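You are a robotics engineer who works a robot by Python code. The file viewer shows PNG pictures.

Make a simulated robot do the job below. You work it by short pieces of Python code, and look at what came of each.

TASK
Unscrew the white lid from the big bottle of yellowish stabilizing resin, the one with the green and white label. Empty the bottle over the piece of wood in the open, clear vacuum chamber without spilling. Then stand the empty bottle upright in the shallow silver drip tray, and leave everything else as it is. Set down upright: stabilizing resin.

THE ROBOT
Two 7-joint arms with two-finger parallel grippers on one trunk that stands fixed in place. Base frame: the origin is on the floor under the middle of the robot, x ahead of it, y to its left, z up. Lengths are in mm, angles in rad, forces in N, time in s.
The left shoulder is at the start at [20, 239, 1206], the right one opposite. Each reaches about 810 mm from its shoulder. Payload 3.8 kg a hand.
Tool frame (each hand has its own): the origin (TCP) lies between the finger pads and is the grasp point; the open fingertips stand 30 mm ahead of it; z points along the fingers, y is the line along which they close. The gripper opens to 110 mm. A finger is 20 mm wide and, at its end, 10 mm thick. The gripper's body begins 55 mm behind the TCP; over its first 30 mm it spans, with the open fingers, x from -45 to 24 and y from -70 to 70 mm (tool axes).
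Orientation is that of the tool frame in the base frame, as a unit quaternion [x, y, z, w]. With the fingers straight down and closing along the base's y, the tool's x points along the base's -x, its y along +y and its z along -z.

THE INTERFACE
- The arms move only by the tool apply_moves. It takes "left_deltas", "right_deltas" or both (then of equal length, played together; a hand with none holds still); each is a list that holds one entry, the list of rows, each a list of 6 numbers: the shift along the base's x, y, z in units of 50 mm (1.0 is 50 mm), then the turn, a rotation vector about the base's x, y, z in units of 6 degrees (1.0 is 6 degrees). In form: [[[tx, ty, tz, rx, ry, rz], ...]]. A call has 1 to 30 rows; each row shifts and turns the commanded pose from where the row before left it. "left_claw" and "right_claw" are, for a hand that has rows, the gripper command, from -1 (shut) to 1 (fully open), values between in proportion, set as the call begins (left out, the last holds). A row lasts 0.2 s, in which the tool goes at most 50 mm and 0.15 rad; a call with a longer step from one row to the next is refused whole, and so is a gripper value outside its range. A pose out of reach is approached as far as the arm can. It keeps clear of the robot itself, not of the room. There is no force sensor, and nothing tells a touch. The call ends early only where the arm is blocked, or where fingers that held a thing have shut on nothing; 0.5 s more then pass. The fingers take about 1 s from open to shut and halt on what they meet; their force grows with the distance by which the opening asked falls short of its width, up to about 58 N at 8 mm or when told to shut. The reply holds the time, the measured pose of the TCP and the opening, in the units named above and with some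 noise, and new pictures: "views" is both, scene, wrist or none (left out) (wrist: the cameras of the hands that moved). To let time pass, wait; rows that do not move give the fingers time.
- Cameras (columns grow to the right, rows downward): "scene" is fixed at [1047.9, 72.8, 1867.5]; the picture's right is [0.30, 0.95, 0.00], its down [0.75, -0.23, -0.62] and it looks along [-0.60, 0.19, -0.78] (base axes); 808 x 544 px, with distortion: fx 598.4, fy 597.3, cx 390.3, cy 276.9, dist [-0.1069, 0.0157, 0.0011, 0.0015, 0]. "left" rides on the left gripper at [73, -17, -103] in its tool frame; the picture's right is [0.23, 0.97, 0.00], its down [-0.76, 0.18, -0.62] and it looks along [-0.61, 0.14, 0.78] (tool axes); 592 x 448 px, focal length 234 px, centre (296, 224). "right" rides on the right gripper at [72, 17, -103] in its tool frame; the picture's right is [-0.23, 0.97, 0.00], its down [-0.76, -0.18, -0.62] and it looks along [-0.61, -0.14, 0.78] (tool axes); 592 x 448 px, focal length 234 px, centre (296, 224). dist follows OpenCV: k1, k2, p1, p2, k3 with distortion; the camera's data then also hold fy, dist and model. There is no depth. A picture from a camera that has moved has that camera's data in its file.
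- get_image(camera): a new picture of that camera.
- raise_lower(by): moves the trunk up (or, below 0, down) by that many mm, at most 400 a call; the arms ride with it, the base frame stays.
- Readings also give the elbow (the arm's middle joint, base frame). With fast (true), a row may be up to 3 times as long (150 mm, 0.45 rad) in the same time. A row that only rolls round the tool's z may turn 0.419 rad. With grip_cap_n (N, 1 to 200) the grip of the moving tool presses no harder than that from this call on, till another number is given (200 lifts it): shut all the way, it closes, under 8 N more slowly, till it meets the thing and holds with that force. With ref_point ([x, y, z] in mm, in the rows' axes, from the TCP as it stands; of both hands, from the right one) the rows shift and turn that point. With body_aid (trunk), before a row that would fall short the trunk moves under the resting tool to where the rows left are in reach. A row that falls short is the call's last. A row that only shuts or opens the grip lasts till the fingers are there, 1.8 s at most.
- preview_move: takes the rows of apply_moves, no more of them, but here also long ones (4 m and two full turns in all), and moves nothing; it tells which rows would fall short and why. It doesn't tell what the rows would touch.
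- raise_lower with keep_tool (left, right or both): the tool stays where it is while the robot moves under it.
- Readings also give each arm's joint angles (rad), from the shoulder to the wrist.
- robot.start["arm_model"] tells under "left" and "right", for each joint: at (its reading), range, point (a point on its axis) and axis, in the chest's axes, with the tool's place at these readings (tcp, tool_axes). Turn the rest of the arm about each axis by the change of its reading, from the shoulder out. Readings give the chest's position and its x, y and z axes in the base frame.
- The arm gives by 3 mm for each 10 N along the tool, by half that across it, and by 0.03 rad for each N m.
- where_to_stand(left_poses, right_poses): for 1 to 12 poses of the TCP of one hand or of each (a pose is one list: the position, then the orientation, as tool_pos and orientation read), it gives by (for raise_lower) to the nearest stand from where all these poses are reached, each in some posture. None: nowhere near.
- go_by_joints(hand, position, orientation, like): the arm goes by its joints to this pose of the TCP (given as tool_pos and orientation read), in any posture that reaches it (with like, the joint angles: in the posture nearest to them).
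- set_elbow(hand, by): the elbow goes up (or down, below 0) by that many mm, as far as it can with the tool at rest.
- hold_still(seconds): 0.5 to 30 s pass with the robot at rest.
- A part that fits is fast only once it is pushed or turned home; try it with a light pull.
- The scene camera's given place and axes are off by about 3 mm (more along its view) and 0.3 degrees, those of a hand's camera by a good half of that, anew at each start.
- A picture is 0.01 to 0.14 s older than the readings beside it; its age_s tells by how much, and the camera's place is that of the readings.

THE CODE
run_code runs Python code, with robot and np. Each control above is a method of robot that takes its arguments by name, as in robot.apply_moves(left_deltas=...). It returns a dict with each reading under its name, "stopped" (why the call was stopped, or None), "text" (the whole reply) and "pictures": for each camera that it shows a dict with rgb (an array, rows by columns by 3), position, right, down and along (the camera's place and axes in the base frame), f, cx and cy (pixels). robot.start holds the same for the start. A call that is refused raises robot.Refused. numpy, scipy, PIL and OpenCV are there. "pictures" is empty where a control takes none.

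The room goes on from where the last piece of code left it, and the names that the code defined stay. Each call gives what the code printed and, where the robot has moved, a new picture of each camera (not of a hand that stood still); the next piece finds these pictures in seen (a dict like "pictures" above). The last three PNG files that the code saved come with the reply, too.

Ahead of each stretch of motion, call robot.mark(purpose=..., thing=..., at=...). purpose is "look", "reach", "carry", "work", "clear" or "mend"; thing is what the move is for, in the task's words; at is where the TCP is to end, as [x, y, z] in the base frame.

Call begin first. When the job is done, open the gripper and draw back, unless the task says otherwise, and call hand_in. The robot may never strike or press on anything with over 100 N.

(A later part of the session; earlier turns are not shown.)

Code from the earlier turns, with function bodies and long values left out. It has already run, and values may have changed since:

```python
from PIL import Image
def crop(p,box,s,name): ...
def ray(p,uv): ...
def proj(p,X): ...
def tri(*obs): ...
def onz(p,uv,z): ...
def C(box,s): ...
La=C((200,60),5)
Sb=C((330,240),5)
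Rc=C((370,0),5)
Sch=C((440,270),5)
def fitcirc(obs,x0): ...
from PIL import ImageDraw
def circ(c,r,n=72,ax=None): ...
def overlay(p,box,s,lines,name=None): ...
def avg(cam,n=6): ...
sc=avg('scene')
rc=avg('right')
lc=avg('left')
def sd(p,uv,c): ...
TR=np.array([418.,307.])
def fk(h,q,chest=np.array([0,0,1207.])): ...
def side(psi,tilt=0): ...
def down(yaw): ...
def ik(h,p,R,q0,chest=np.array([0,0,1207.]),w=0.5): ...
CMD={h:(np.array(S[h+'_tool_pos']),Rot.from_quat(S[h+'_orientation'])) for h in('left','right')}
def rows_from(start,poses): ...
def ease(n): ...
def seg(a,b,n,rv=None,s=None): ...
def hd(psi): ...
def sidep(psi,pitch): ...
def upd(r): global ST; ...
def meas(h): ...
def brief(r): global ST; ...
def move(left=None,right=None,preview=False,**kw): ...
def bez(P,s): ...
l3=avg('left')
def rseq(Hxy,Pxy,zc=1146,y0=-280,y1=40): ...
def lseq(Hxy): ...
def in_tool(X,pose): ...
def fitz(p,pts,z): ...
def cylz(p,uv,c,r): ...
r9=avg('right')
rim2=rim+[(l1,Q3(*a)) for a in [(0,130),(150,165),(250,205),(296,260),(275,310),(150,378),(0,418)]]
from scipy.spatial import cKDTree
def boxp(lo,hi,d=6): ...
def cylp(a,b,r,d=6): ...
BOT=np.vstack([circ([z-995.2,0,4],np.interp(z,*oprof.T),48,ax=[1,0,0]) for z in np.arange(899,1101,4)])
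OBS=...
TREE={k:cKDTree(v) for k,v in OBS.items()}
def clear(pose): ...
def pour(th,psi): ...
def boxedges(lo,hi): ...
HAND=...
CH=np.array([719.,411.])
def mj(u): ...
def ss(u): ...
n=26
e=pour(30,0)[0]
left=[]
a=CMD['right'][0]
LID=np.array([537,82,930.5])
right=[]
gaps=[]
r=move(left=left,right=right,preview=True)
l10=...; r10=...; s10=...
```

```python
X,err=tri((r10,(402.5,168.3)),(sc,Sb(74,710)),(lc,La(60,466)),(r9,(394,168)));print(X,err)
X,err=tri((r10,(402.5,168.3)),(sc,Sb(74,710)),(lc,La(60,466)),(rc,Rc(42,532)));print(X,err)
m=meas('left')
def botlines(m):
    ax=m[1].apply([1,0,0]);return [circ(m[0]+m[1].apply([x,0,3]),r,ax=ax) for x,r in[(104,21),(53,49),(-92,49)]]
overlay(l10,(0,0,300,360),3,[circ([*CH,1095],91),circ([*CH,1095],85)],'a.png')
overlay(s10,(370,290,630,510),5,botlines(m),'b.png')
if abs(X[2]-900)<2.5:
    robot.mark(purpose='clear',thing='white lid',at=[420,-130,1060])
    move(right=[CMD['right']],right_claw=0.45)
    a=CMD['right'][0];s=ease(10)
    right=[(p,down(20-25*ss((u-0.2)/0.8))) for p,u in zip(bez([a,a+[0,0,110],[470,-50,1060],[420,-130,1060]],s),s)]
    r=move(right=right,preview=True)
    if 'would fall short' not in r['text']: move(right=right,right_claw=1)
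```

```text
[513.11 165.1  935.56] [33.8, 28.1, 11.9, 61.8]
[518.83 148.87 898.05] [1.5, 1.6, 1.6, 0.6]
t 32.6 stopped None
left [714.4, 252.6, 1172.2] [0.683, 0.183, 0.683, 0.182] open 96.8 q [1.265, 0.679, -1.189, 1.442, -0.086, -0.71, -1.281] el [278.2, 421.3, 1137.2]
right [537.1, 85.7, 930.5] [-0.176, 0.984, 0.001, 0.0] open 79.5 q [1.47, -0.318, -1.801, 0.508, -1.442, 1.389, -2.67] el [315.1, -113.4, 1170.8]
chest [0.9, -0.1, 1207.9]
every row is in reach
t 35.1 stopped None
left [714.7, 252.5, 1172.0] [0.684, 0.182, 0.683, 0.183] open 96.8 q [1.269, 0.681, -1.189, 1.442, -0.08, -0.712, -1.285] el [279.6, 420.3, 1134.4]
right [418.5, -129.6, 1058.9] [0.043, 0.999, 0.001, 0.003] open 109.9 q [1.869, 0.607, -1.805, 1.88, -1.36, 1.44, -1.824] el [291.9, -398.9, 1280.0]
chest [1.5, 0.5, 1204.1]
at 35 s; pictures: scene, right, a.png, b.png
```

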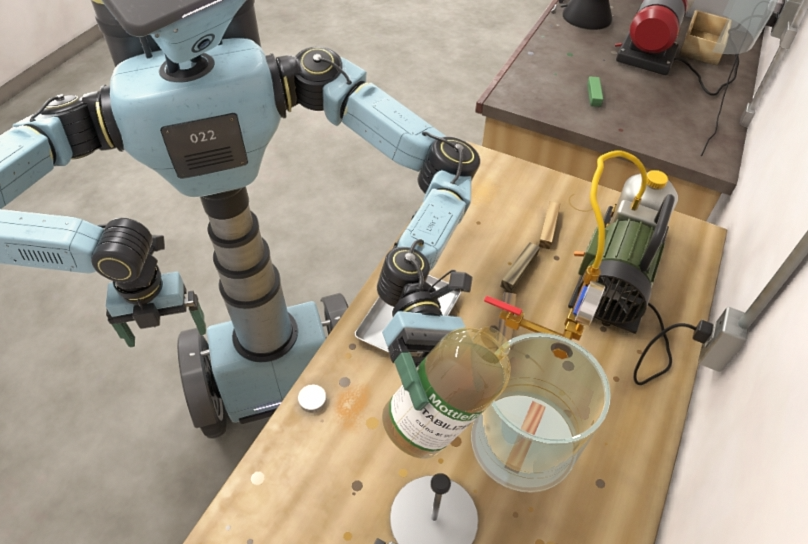

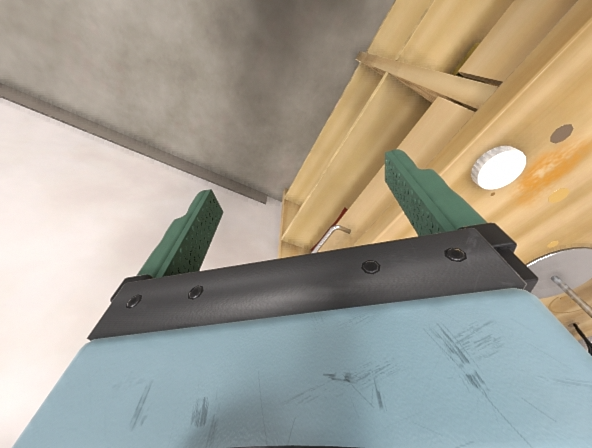

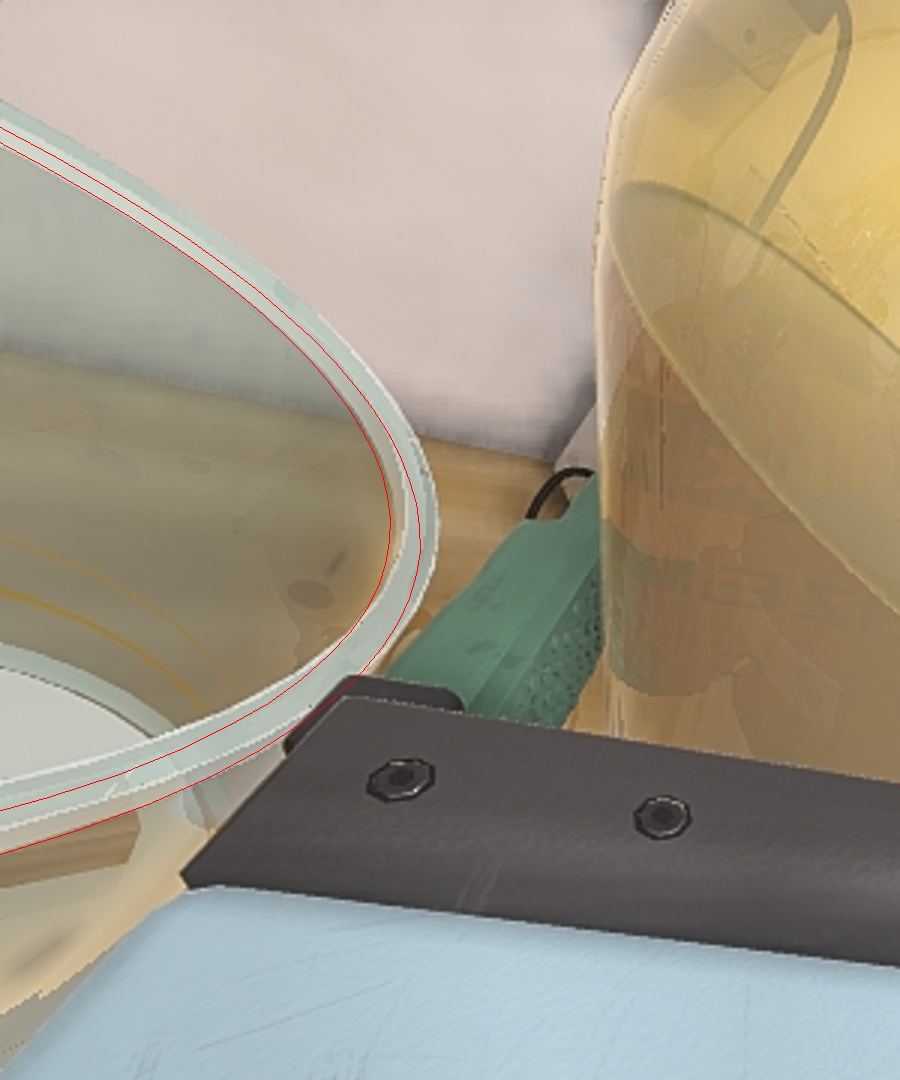

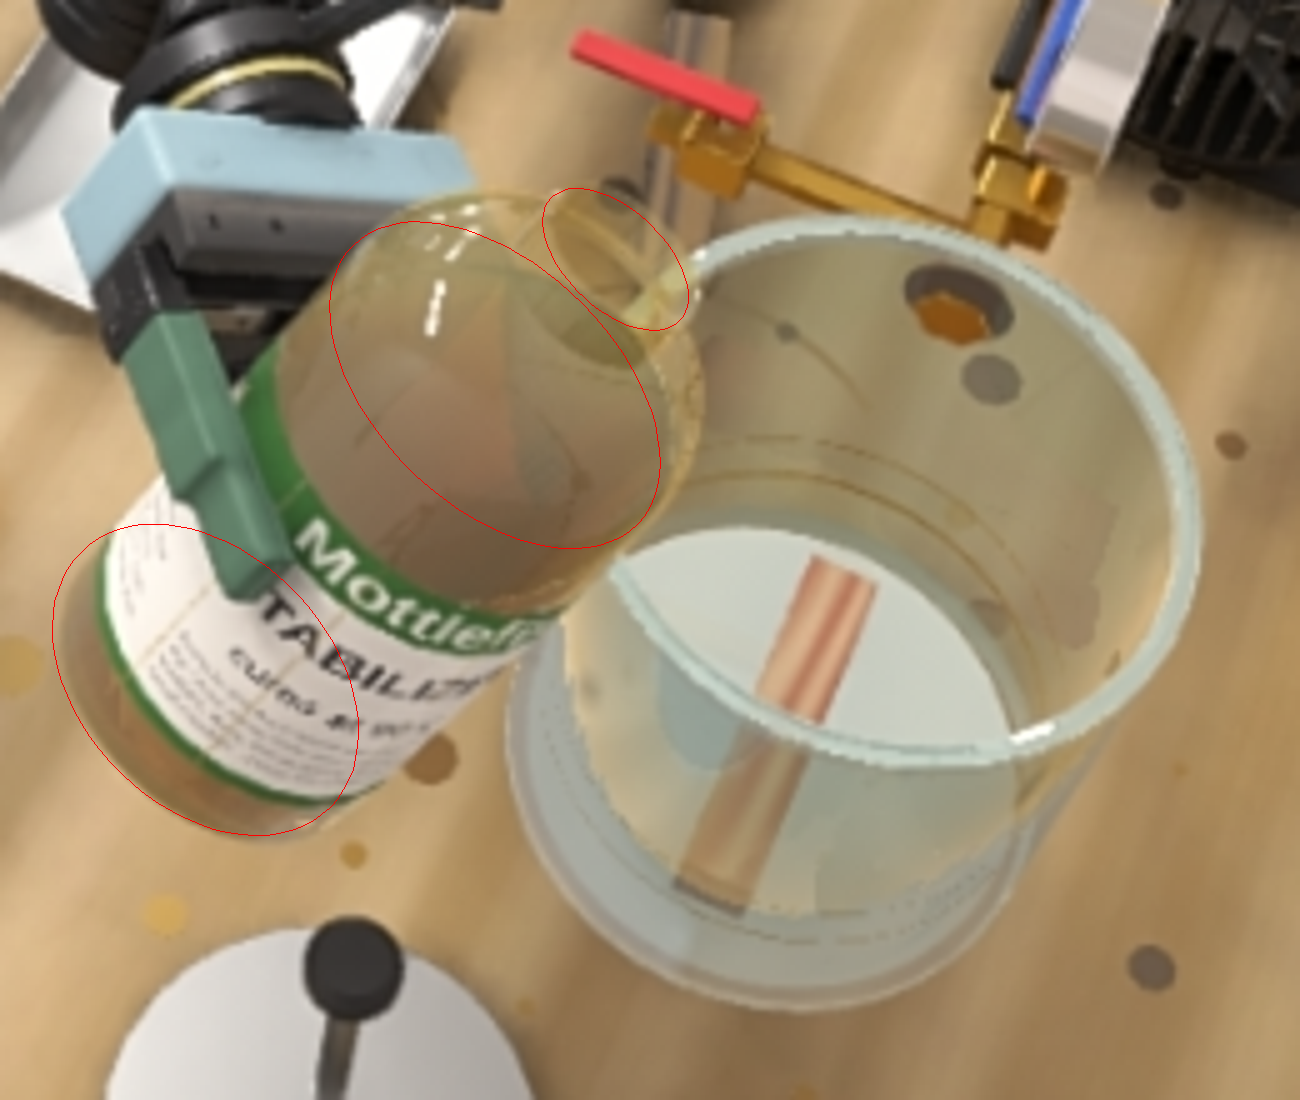

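```python
Q4=C((0,0),3)
near=[(l10,Q4(*a)) for a in [(0,100),(200,222),(330,325),(410,430),(440,520),(425,600),(385,655),(150,785),(0,828)]]
print(fitcirc(rim2+near,[720,412,1095,91]))
print(fitcirc(rim2[12:]+near,[720,412,1095,91]))
print(fitcirc(rim2[:12]+near,[720,412,1095,91]))
print(fitcirc(rim2[21:]+near,[720,412,1095,91]))
print('wood end',onz(l10,Q4(130,840),928),onz(sc,Sch(365,975),928),onz(sc,Sch(495,668),928))
```

```text
(array([ 720.63,  410.76, 1096.93,   92.21]), array([-4. , -2.7, -2. ,  0.5,  2.8,  2.5,  1.5, -0.7, -3.8, -3.5, -3. ,
       -4.8, -0.2,  0.1,  1. , -0.8, -1.1, -1.9, -4.8, -3.9,  0. ,  4.5,
       -0.2, -1.1, -0.3,  2.5,  6.4,  7.4,  4.5,  3.4,  3.6,  1.9,  1.5,
        0.7, -0.3, -2.6, -3.3]))
(array([ 723.67,  410.9 , 1095.23,   93.05]), array([-2.5, -1.2,  1.1,  0.4,  0.6, -0.3, -4.1, -4.8, -2.1,  6. ,  0. ,
       -1.9, -2.1,  0.3,  4.3,  5.4,  3.8,  2.2,  2.1,  0.3, -0. , -0.6,
       -1.2, -2.7, -3. ]))
(array([ 720.92,  411.26, 1100.45,   90.89]), array([-1.6, -1.5, -1.8, -0.4,  1.4,  1.1,  1. ,  0.1, -1.9, -0.8,  0.2,
       -1.6, -1.1, -1.1,  0.5,  0.6,  1.7,  2.1,  1.9,  0.7,  0.3]))
(array([ 724.52,  417.5 , 1093.86,   98.25]), array([ 4.7,  0.1, -1.1, -1.3,  0.3,  2.6,  2.5, -2.1, -1.7,  0. , -0.1,
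        0.7,  0.6,  0. , -2.2, -3. ]))
wood end [754.33 356.95 928.  ] [763.98 369.46 928.  ] [676.39 458.06 928.  ]
at 35 s; pictures: none, as the robot has not moved
```

```python
CH=np.array([720.5,411.])
LZ=[1290,1267,1252,1238,1218,1197,1175,1159,1149,1142,1136,1131,1128,1127,1127]
LB=[150,108,88,70,54,42,35,34,33,31,28,24,17,12,8]
OBS['chamber']=cylp([*CH,900],[*CH,1101],92,4);TREE['chamber']=cKDTree(OBS['chamber'])
ths=30+np.cumsum([2,3.5,4.5,4.5,4.5,4,3.5,3,2.5,2,1.7,1.5,1.3]+[1.1]*8)
print(ths[-1],[min(clear(pour(t,0)).values()) for t in list(ths)+list(range(80,160,5))])
r=move(left=[pour(t,0) for t in list(ths)+[85,95,105,115,125,135,145,155]],preview=True)
if 'would fall short' not in r['text']:
    robot.mark(purpose='work',thing='bottle of stabilizing resin (pour over the wood in the vacuum chamber)',at=pour(145,0)[0].tolist())
    r=move(left=[pour(t,0) for t in ths],views='both')
    p=r['pictures'];overlay(p['scene'],(370,290,630,510),5,[],'a.png');overlay(p['left'],(0,0,592,448),2,[],'b.png')
```

```text
77.30000000000001 [25, 27, 26, 24, 21, 18, 15, 13, 13, 13, 13, 14, 15, 15, 16, 18, 19, 20, 20, 20, 20, 19, 19, 20, 21, 23, 24, 25, 24, 24, 24, 25, 25, 27, 28, 29, 30]
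every row is in reach
t 39.7 stopped None
left [716.9, 271.6, 1160.5] [0.553, 0.442, 0.553, 0.441] open 96.7 q [1.051, 0.607, -0.838, 1.421, -0.065, -0.648, -0.754] el [271.3, 406.9, 1085.2]
right [418.9, -129.5, 1058.8] [0.043, 0.999, 0.0, 0.002] open 109.9 q [1.869, 0.604, -1.803, 1.876, -1.358, 1.442, -1.826] el [290.4, -396.1, 1278.8]
chest [1.6, 0.4, 1204.1]
at 40 s; pictures: scene, left, a.png, b.png
```

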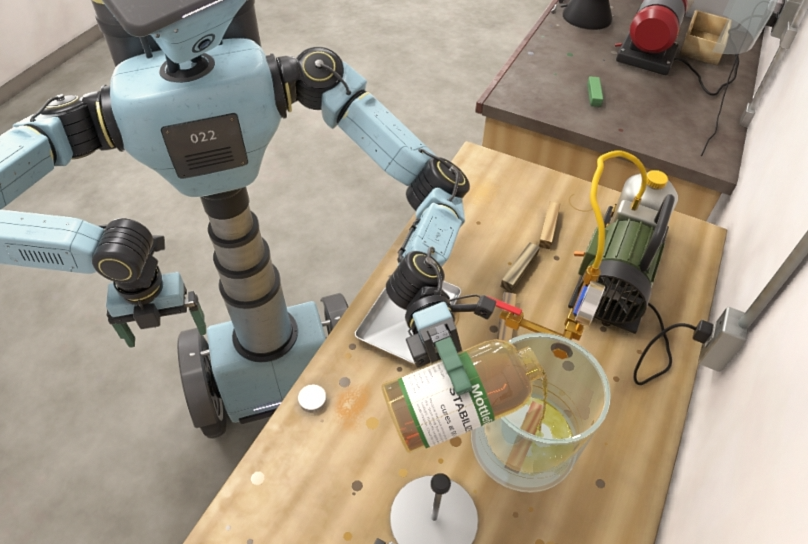

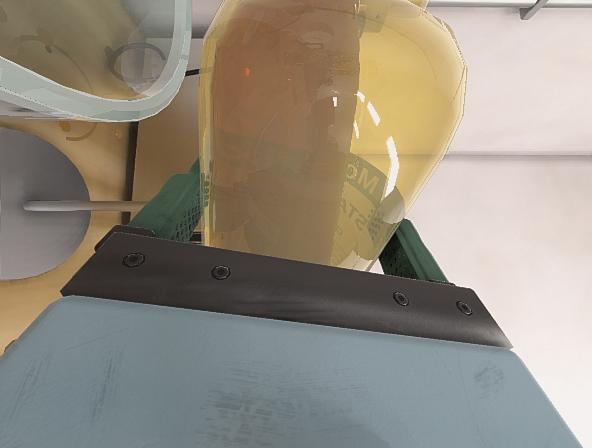

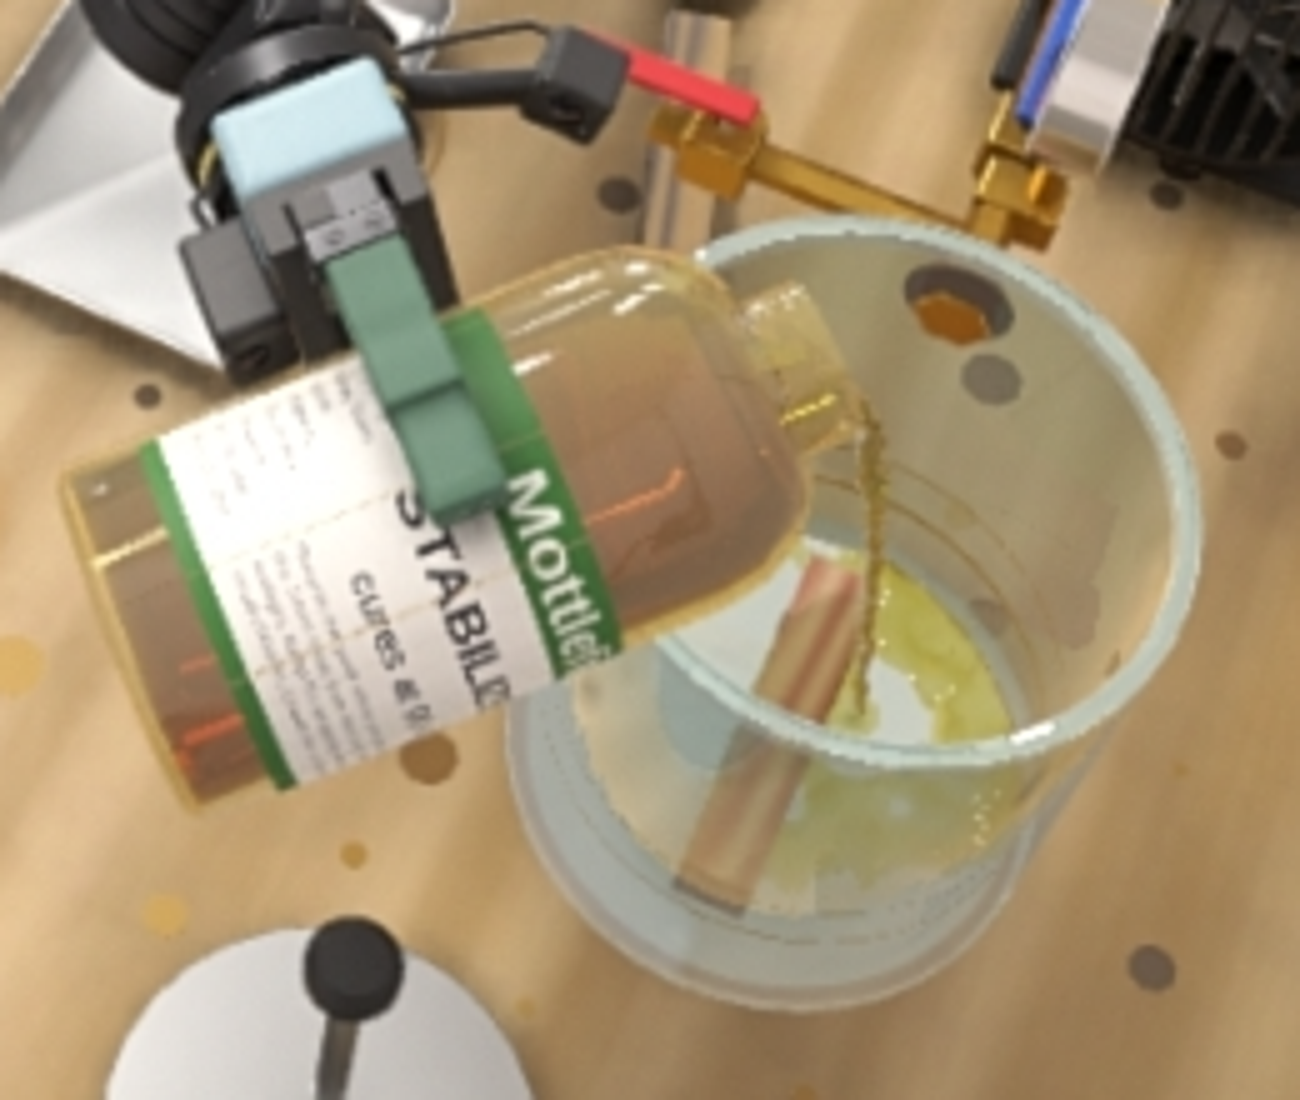

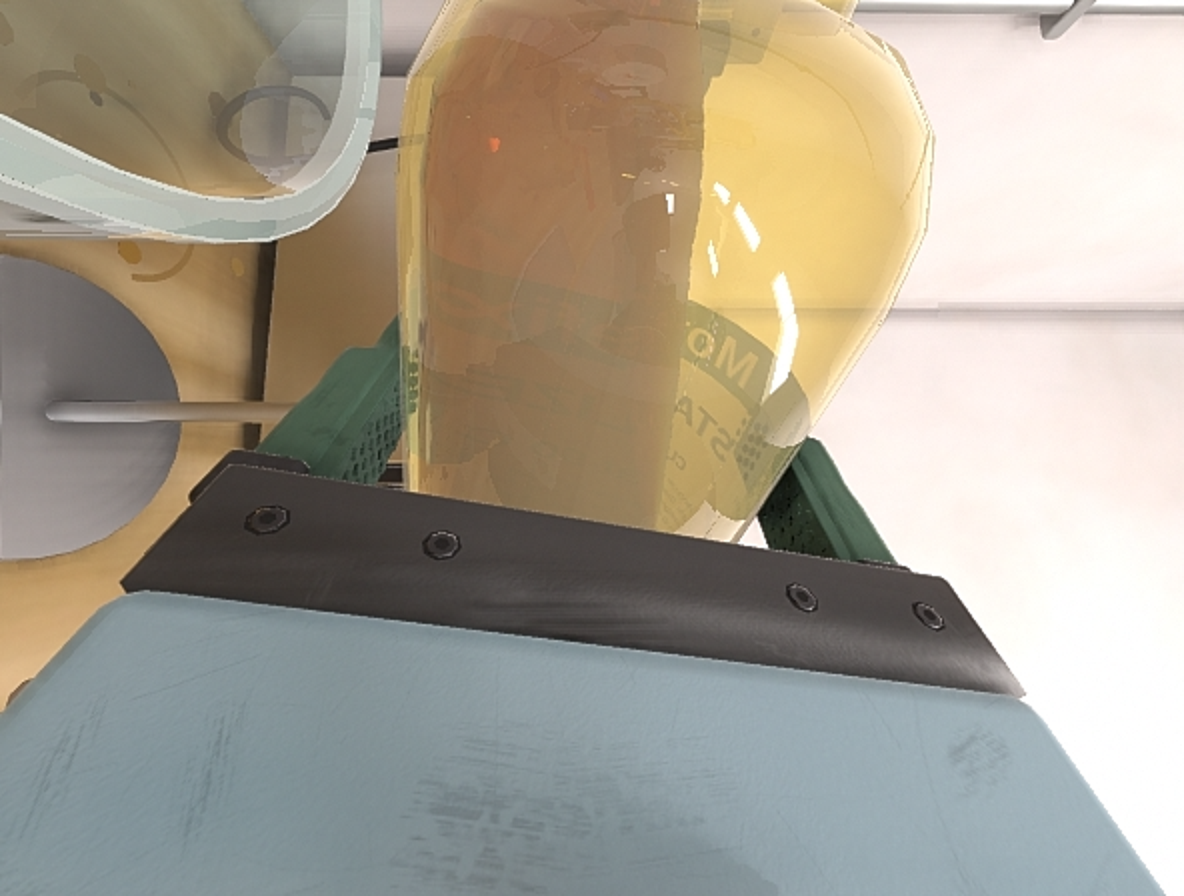

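```python
TH=[77.3,80,90,100,110,120,135,150,165]
LZ=[1163.3,1158,1148,1141,1135,1131,1128,1127,1127]
LB=[34.3,48,49,45,38,30,20,13,8]
ths=77.3+np.cumsum([0.6]*24+[0.7]*6)
r=move(left=[pour(t,0) for t in ths],views='both')
p=r['pictures'];overlay(p['scene'],(370,290,630,510),5,[],'a.png')
```

```text
t 50.5 stopped None
left [716.4, 262.7, 1176.4] [0.471, 0.525, 0.474, 0.527] open 96.6 q [1.021, 0.55, -0.73, 1.429, -0.03, -0.672, -0.56] el [273.8, 389.2, 1076.0]
right [418.4, -129.6, 1059.1] [0.043, 0.999, 0.0, 0.002] open 109.9 q [1.868, 0.604, -1.805, 1.876, -1.36, 1.44, -1.824] el [290.4, -399.6, 1280.3]
chest [0.1, 0.2, 1206.4]
at 51 s; pictures: scene, left, a.png
```

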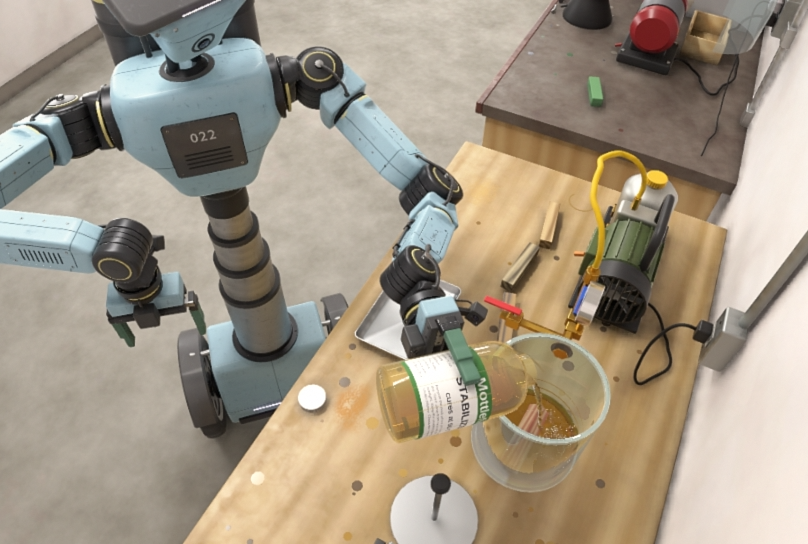

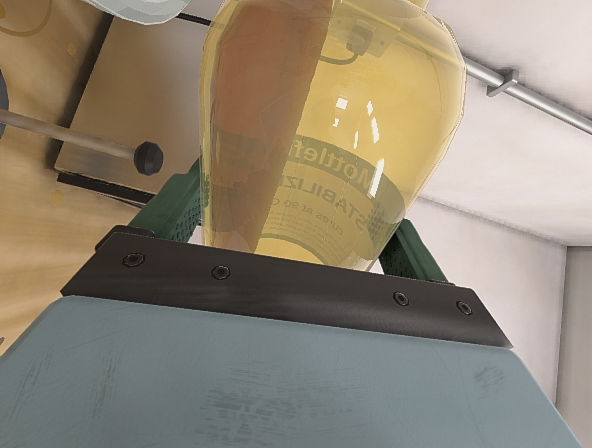

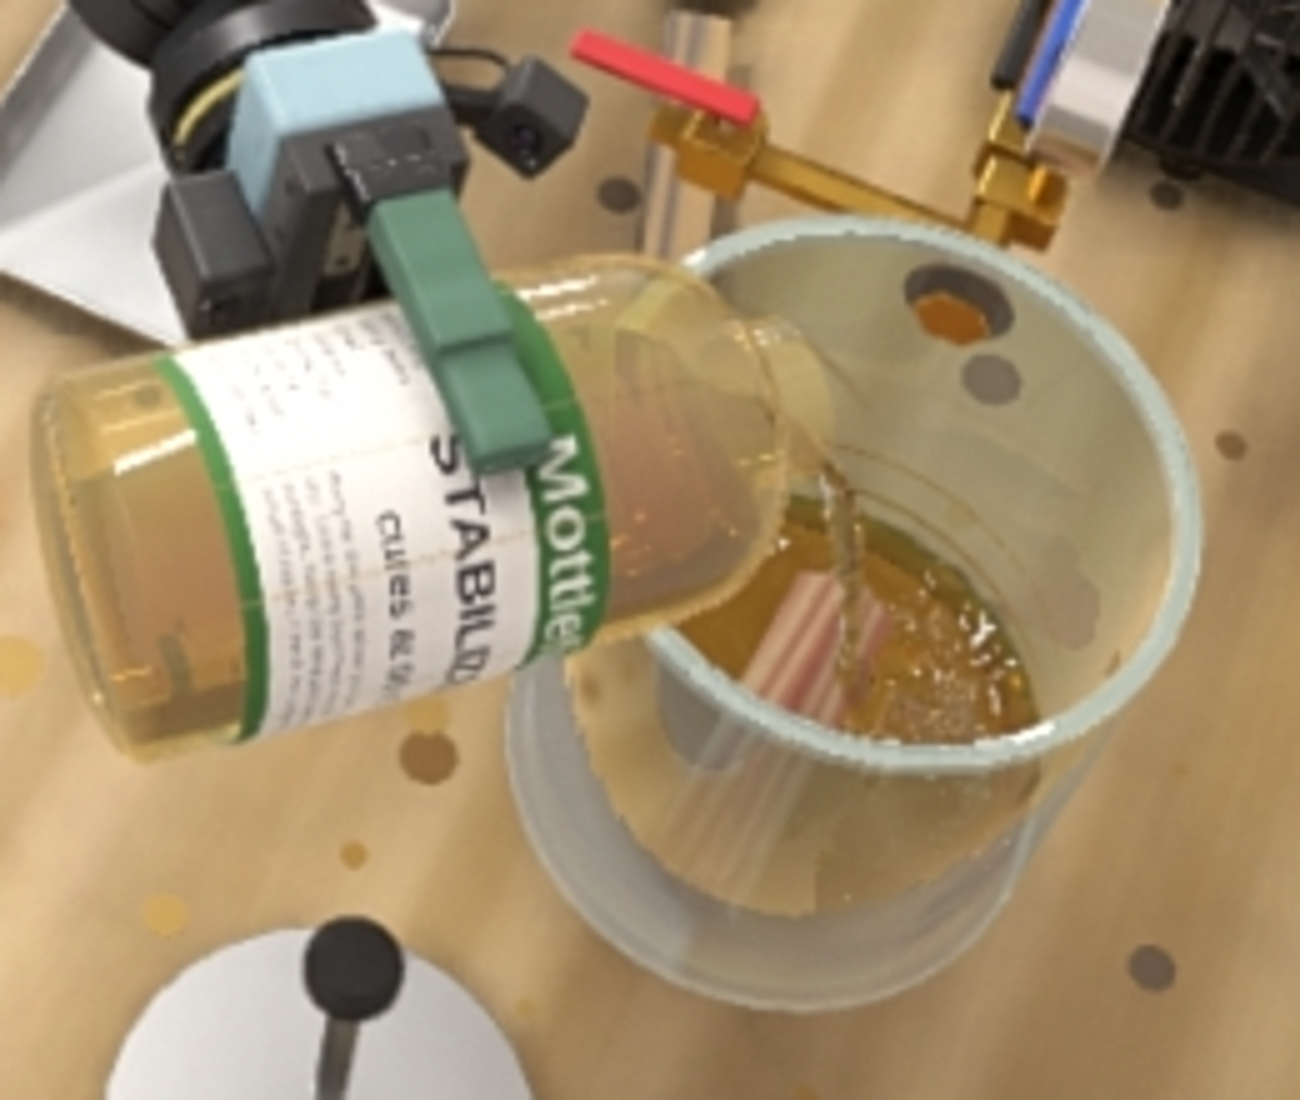

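```python
t0=ths[-1]
st=np.array([0.8,1,1,1.2,1.3,1.5,1.7,2,2.3,2.6,3,3.3,3.6,4,4,4,4,4,3.5,2.8,1.8,0.7])
ths=t0+np.cumsum(st);print(ths[-1])
r=move(left=[pour(t,0) for t in list(ths)+[ths[-1]]*8],views='both')
p=r['pictures'];overlay(p['scene'],(390,230,650,510),4,[],'a.png')
```

```text
150.0
t 60.7 stopped None
left [716.3, 364.3, 1227.0] [0.185, 0.682, 0.184, 0.684] open 95.8 q [1.0, 0.564, -0.379, 1.347, 0.382, -0.627, -0.206] el [270.1, 402.6, 1075.4]
right [418.0, -129.7, 1059.2] [0.043, 0.999, 0.0, 0.002] open 109.9 q [1.868, 0.604, -1.805, 1.876, -1.36, 1.442, -1.824] el [291.2, -401.9, 1279.5]
chest [-0.2, 0.1, 1206.4]
at 61 s; pictures: scene, left, a.png
```

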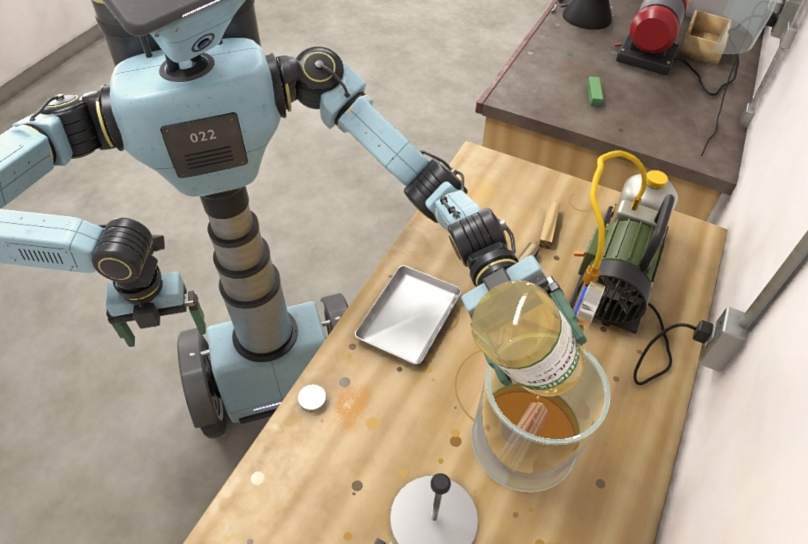

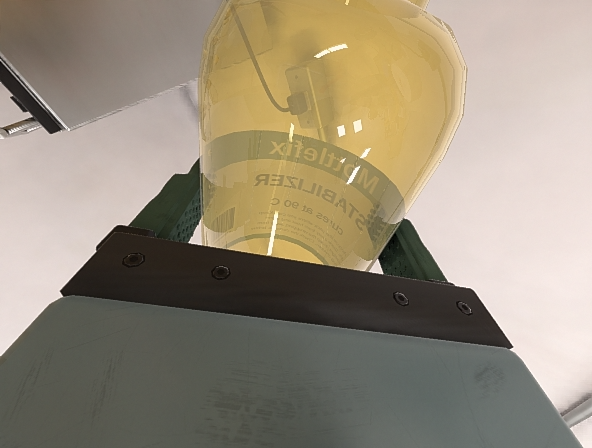

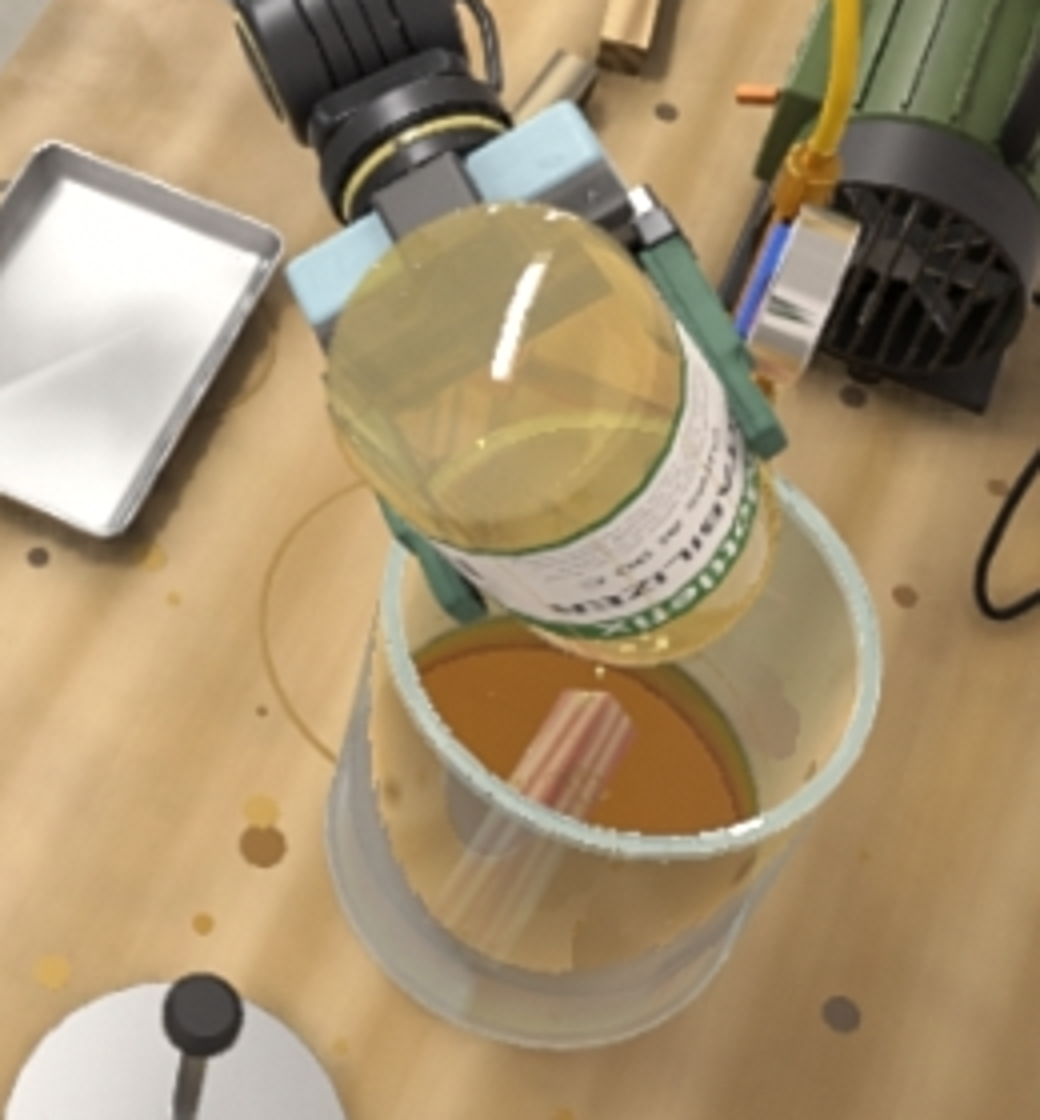

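```python
brief(robot.hold_still(seconds=2))
ps=[robot.get_image(camera='scene')['pictures']['scene'] for _ in range(3)]
im=Image.new('RGB',(1800,760))
for i,p in enumerate(ps): im.paste(overlay(p,(465,270,615,460),4,[]),(600*i,0))
im.save('a.png')
overlay(avg('left',3),(150,0,500,280),3,[],'b.png')
tb=150-np.cumsum([3,6,8,8,8,8,8,8,8])
left=[pour(t,0) for t in tb]
a=left[-1][0];PL=np.array([*TR,996.3])-3.3*hd(-30)
n2=21
dt=np.array([8,8,8,7.8,7.6,7.4,7.2,7,6.5,6,5,3.5,2,1]+[0]*7);tl=tb[-1]-np.cumsum(dt);print(tl)
for i in range(1,n2+1):
    u=ss(i/n2)
    p=bez([a,a+[-130,-25,20],PL+[10,-35,160],PL+[0,0,14]],[u])[0]
    left.append((p,side(-30*ss((i-2)/17),tl[i-1])))
print([min(clear(l).values()) for l in left])
rw=np.array(rows_from(CMD['left'],left))[0];print(np.linalg.norm(rw[:,:3],axis=1).max()*50,np.linalg.norm(rw[:,3:],axis=1).max()*6)
r=move(left=left[:-3]+[(PL,side(-30)),(PL-90*hd(-30)+[0,0,10],side(-30)),(PL-130*hd(-30)+[0,0,50],side(-30))],preview=True)
```

```text
t 64.1 stopped None
left [716.3, 364.3, 1227.0] [0.185, 0.682, 0.184, 0.684] open 95.8 q [1.0, 0.564, -0.379, 1.347, 0.382, -0.627, -0.206] el [270.1, 402.6, 1075.4]
right [418.0, -129.7, 1059.2] [0.043, 0.999, 0.0, 0.002] open 109.9 q [1.868, 0.604, -1.803, 1.876, -1.36, 1.442, -1.824] el [291.2, -401.9, 1279.5]
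chest [-0.2, 0.1, 1206.4]
[77.  69.  61.  53.2 45.6 38.2 31.  24.  17.5 11.5  6.5  3.   1.   0.
  0.   0.   0.   0.   0.   0.   0. ]
[29, 27, 26, 26, 26, 23, 21, 20, 20, 27, 31, 28, 30, 35, 41, 50, 60, 73, 76, 73, 70, 68, 70, 74, 77, 81, 87, 92, 96, 98]
27.425867221645895 8.005584229261148
every row is in reach
at 66 s; pictures: scene, a.png, b.png
```

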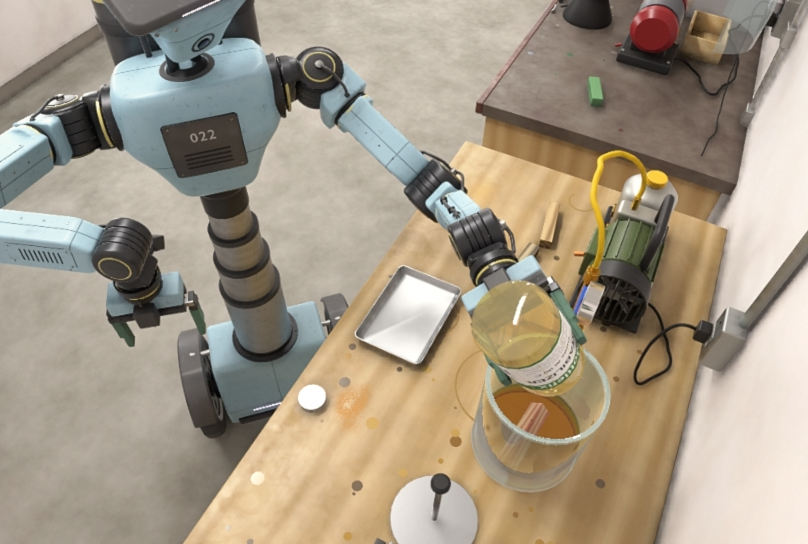

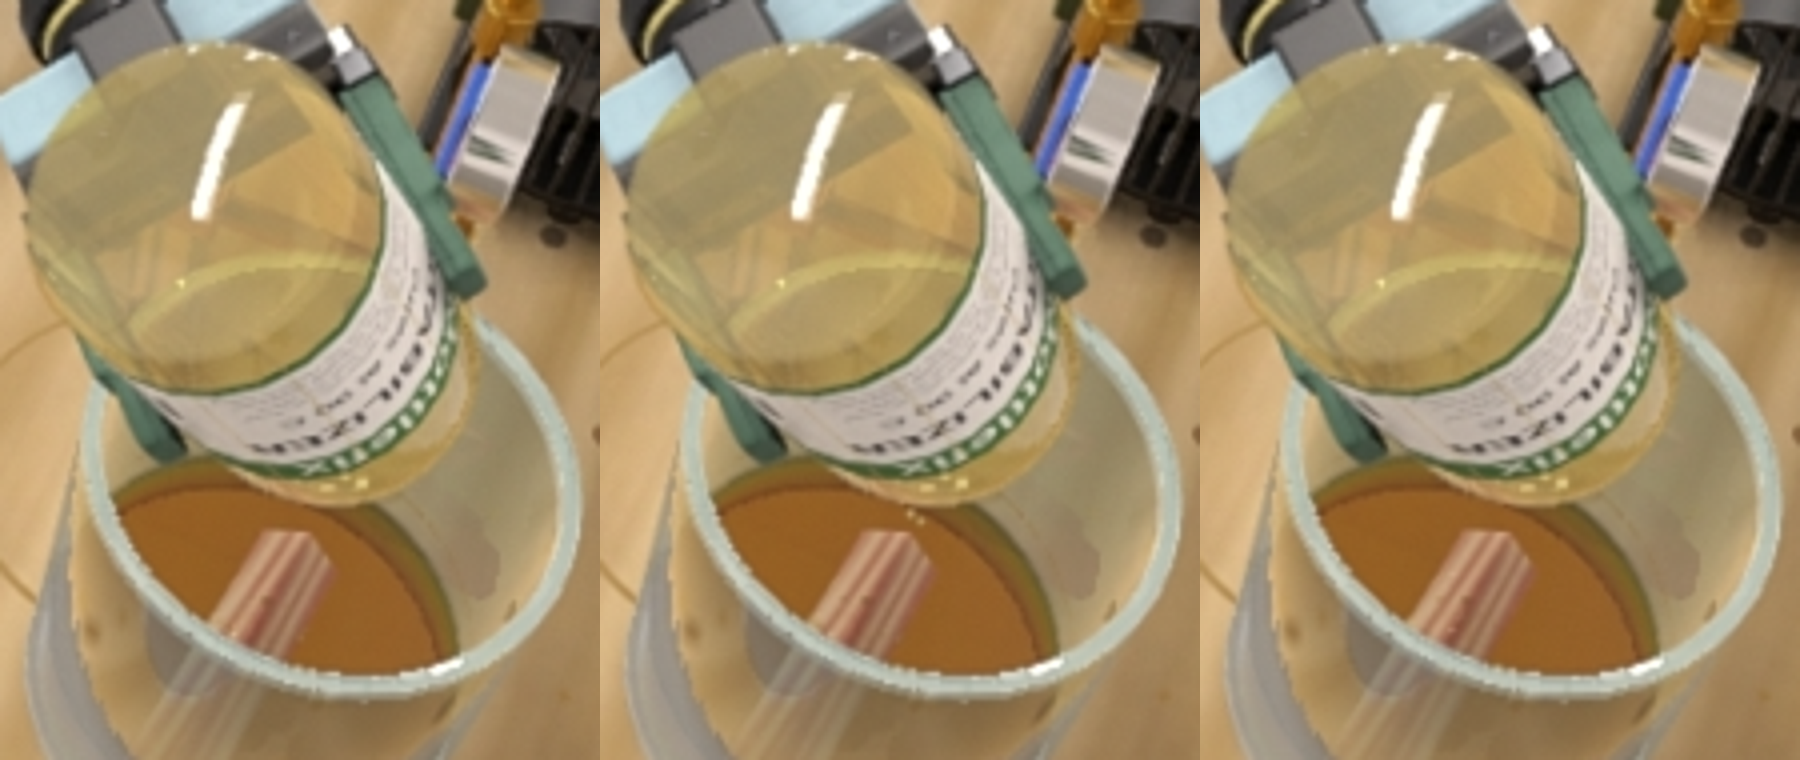

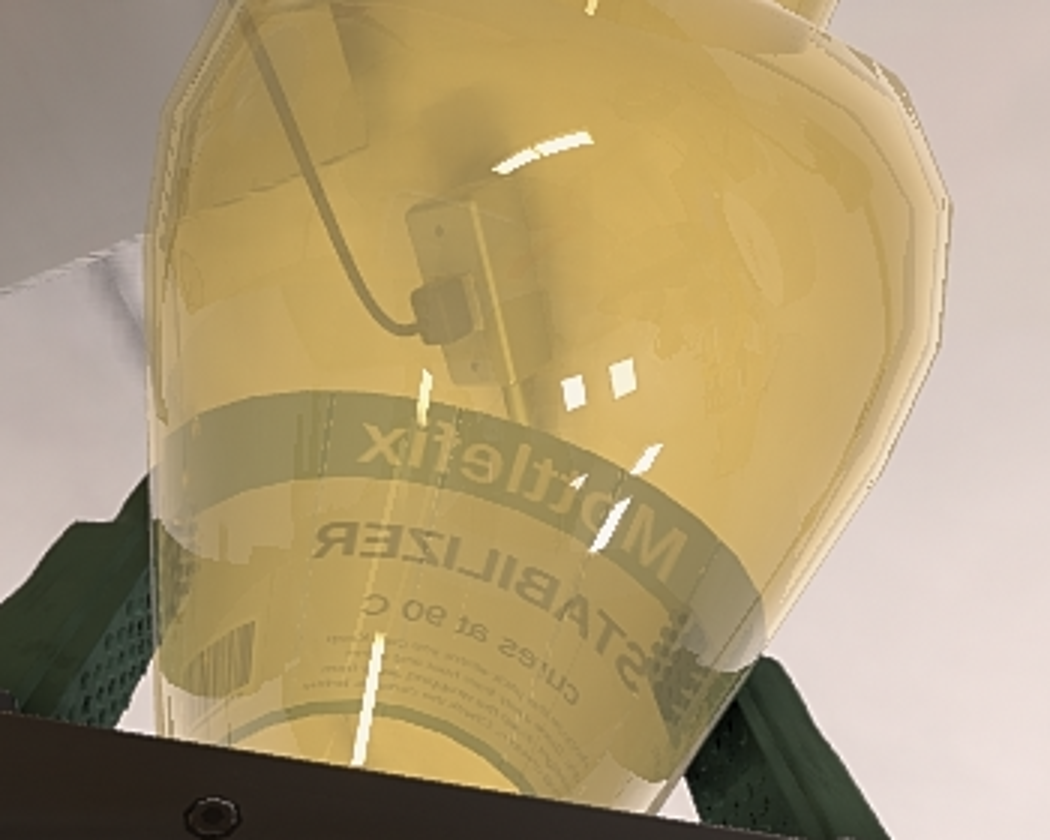

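```python
robot.mark(purpose='carry',thing='empty bottle to the drip tray',at=PL.tolist())
move(left=left)
s11=avg('scene');l11=avg('left');r11=avg('right')
m=meas('left')
overlay(s11,(320,170,500,380),5,botlines(m)+[circ([*TR,901],49)],'a.png')
im=Image.new('RGB',(1800,840))
for i,p in enumerate((l3,l11)):
    o=overlay(p,(180,0,480,280),3,[]);d=ImageDraw.Draw(o)
    for y in (30,195,345): d.line([(0,y),(900,y)],fill='red')
    for x in (60,855): d.line([(x,0),(x,840)],fill='red')
    im.paste(o,(900*i,0))
im.save('b.png')
```

```text
t 72.3 stopped None
left [414.1, 309.2, 1011.4] [0.683, -0.181, 0.684, 0.183] open 95.8 q [0.606, 1.518, -1.306, 2.168, -1.578, -0.588, -0.4] el [50.9, 558.9, 1172.8]
right [418.0, -129.7, 1059.3] [0.043, 0.999, 0.0, 0.002] open 109.9 q [1.868, 0.604, -1.803, 1.876, -1.36, 1.442, -1.824] el [291.2, -401.9, 1279.5]
chest [-0.3, 0.1, 1206.4]
at 74 s; pictures: scene, left, a.png, b.png
```

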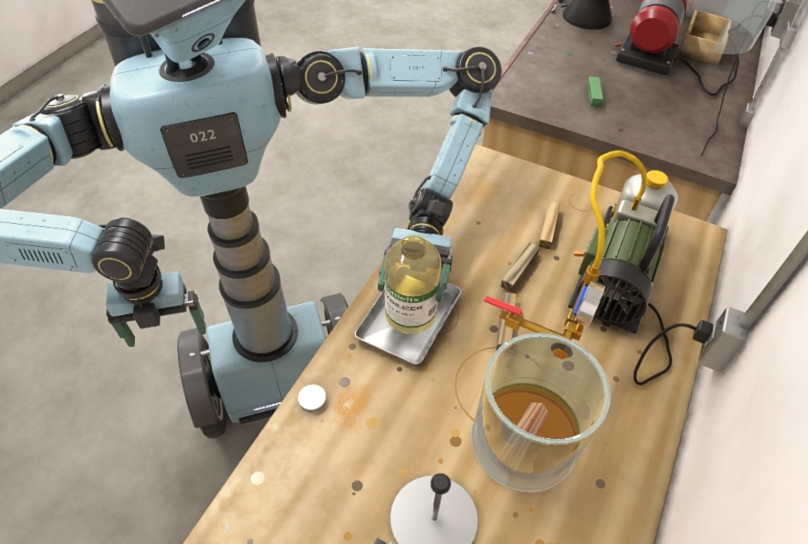

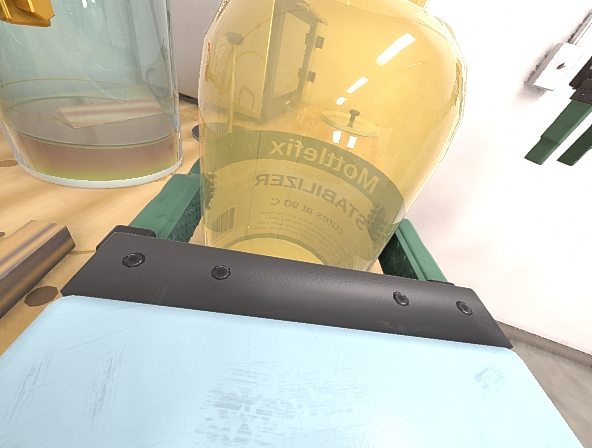

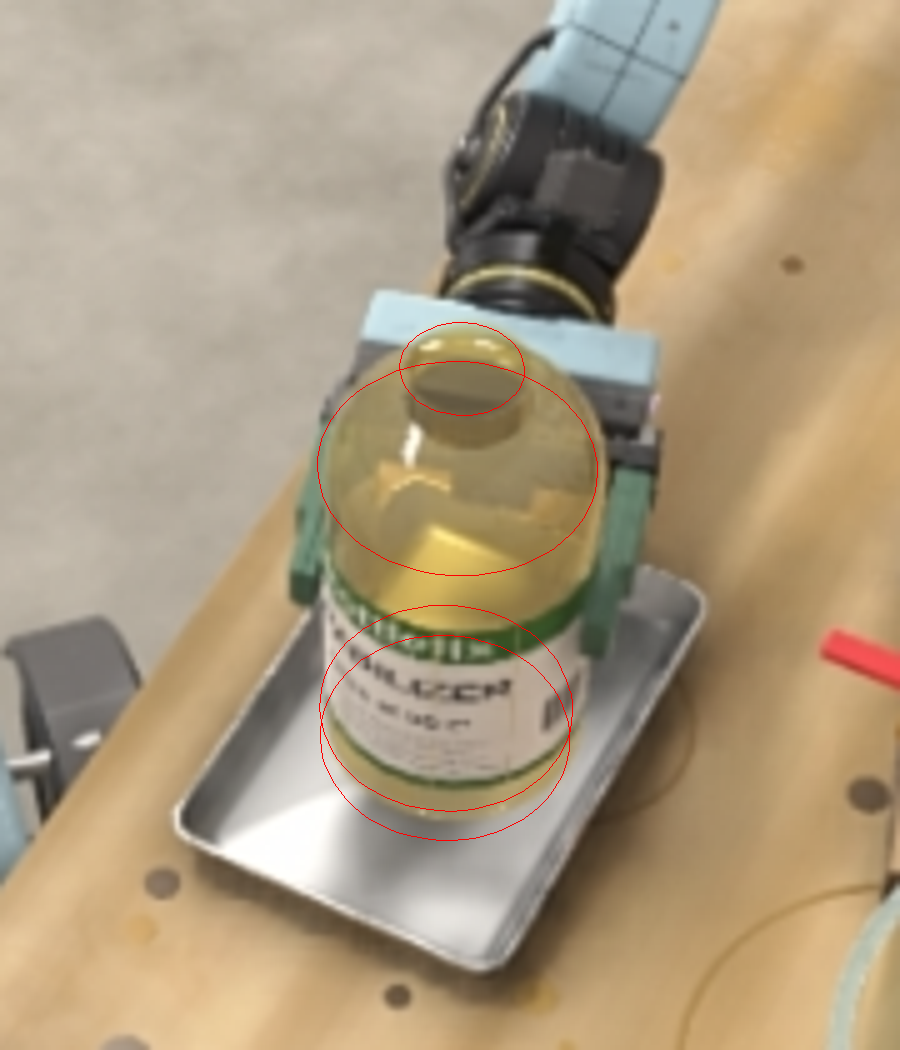

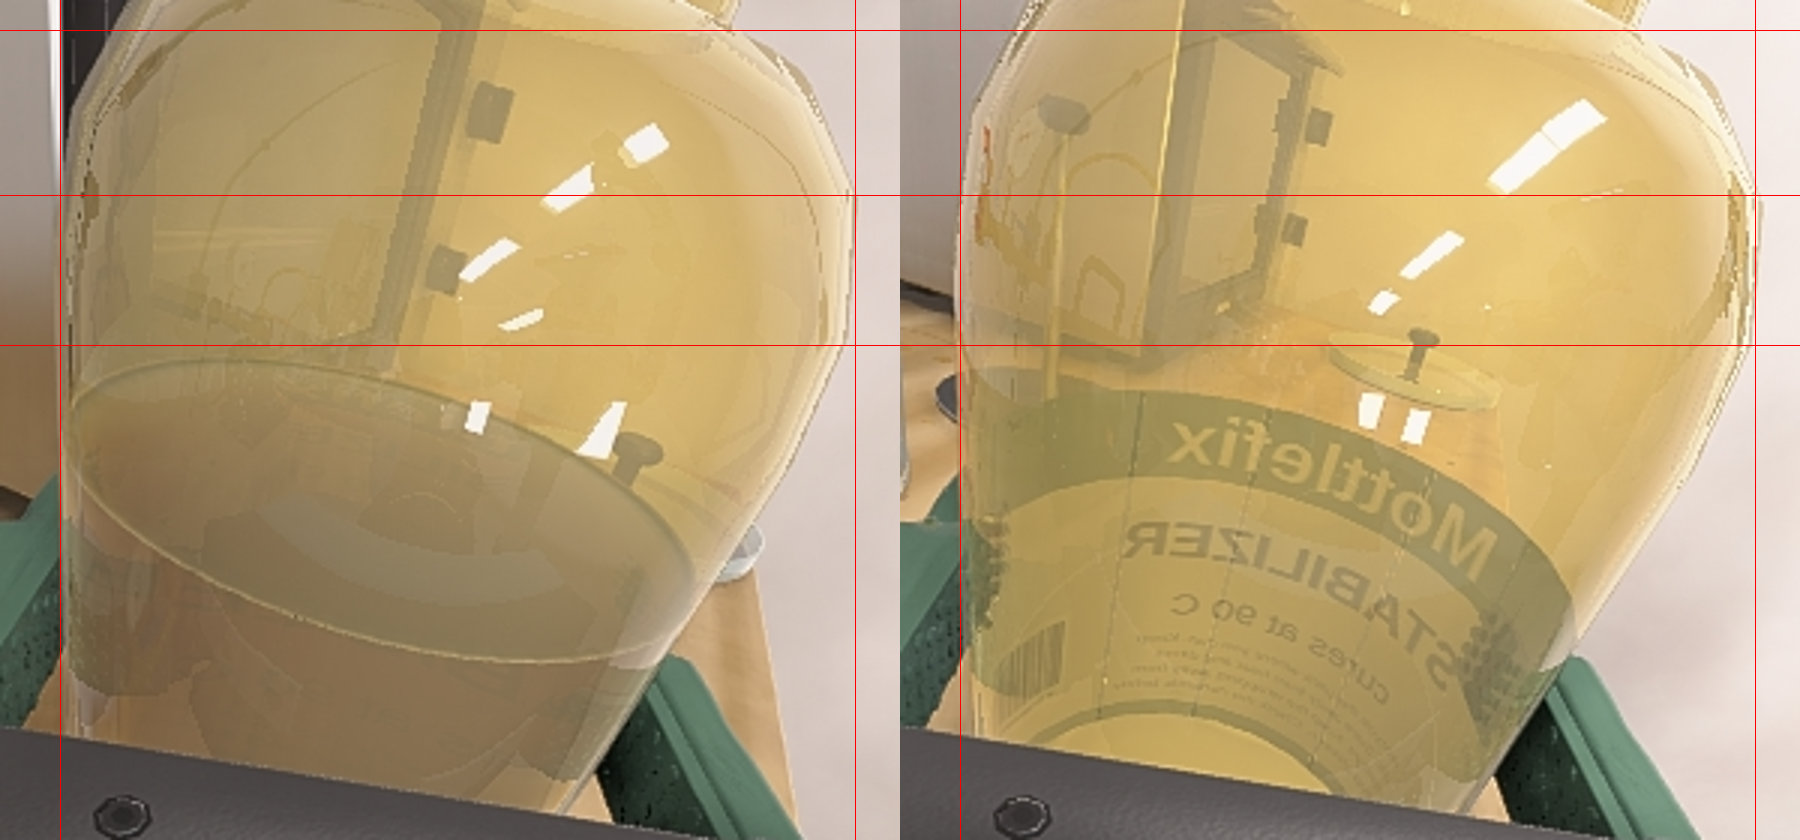

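```python
a=CMD['left'][0];R=side(-30);e=np.array([PL[0],PL[1]-0.5,995.3])
move(left=[(a+(e-a)*u,R) for u in (0.3,0.62,0.84,0.95,1)])
s12=avg('scene');overlay(s12,(320,170,500,380),5,[circ([*TR,901],49)],'a.png')
print(meas('left')[1].apply([0,0,1])*100)
```

```text
t 75.0 stopped None
left [415.0, 309.2, 999.6] [0.682, -0.182, 0.685, 0.182] open 95.8 q [0.592, 1.494, -1.312, 2.142, -1.6, -0.602, -0.398] el [54.5, 558.5, 1166.1]
right [419.0, -129.6, 1059.3] [0.043, 0.999, 0.0, 0.003] open 109.9 q [1.868, 0.604, -1.803, 1.876, -1.36, 1.44, -1.824] el [291.2, -401.9, 1279.5]
chest [-0.4, -0.0, 1205.7]
[ 86.76 -49.73   0.41]
at 75 s; pictures: scene, left, a.png
```

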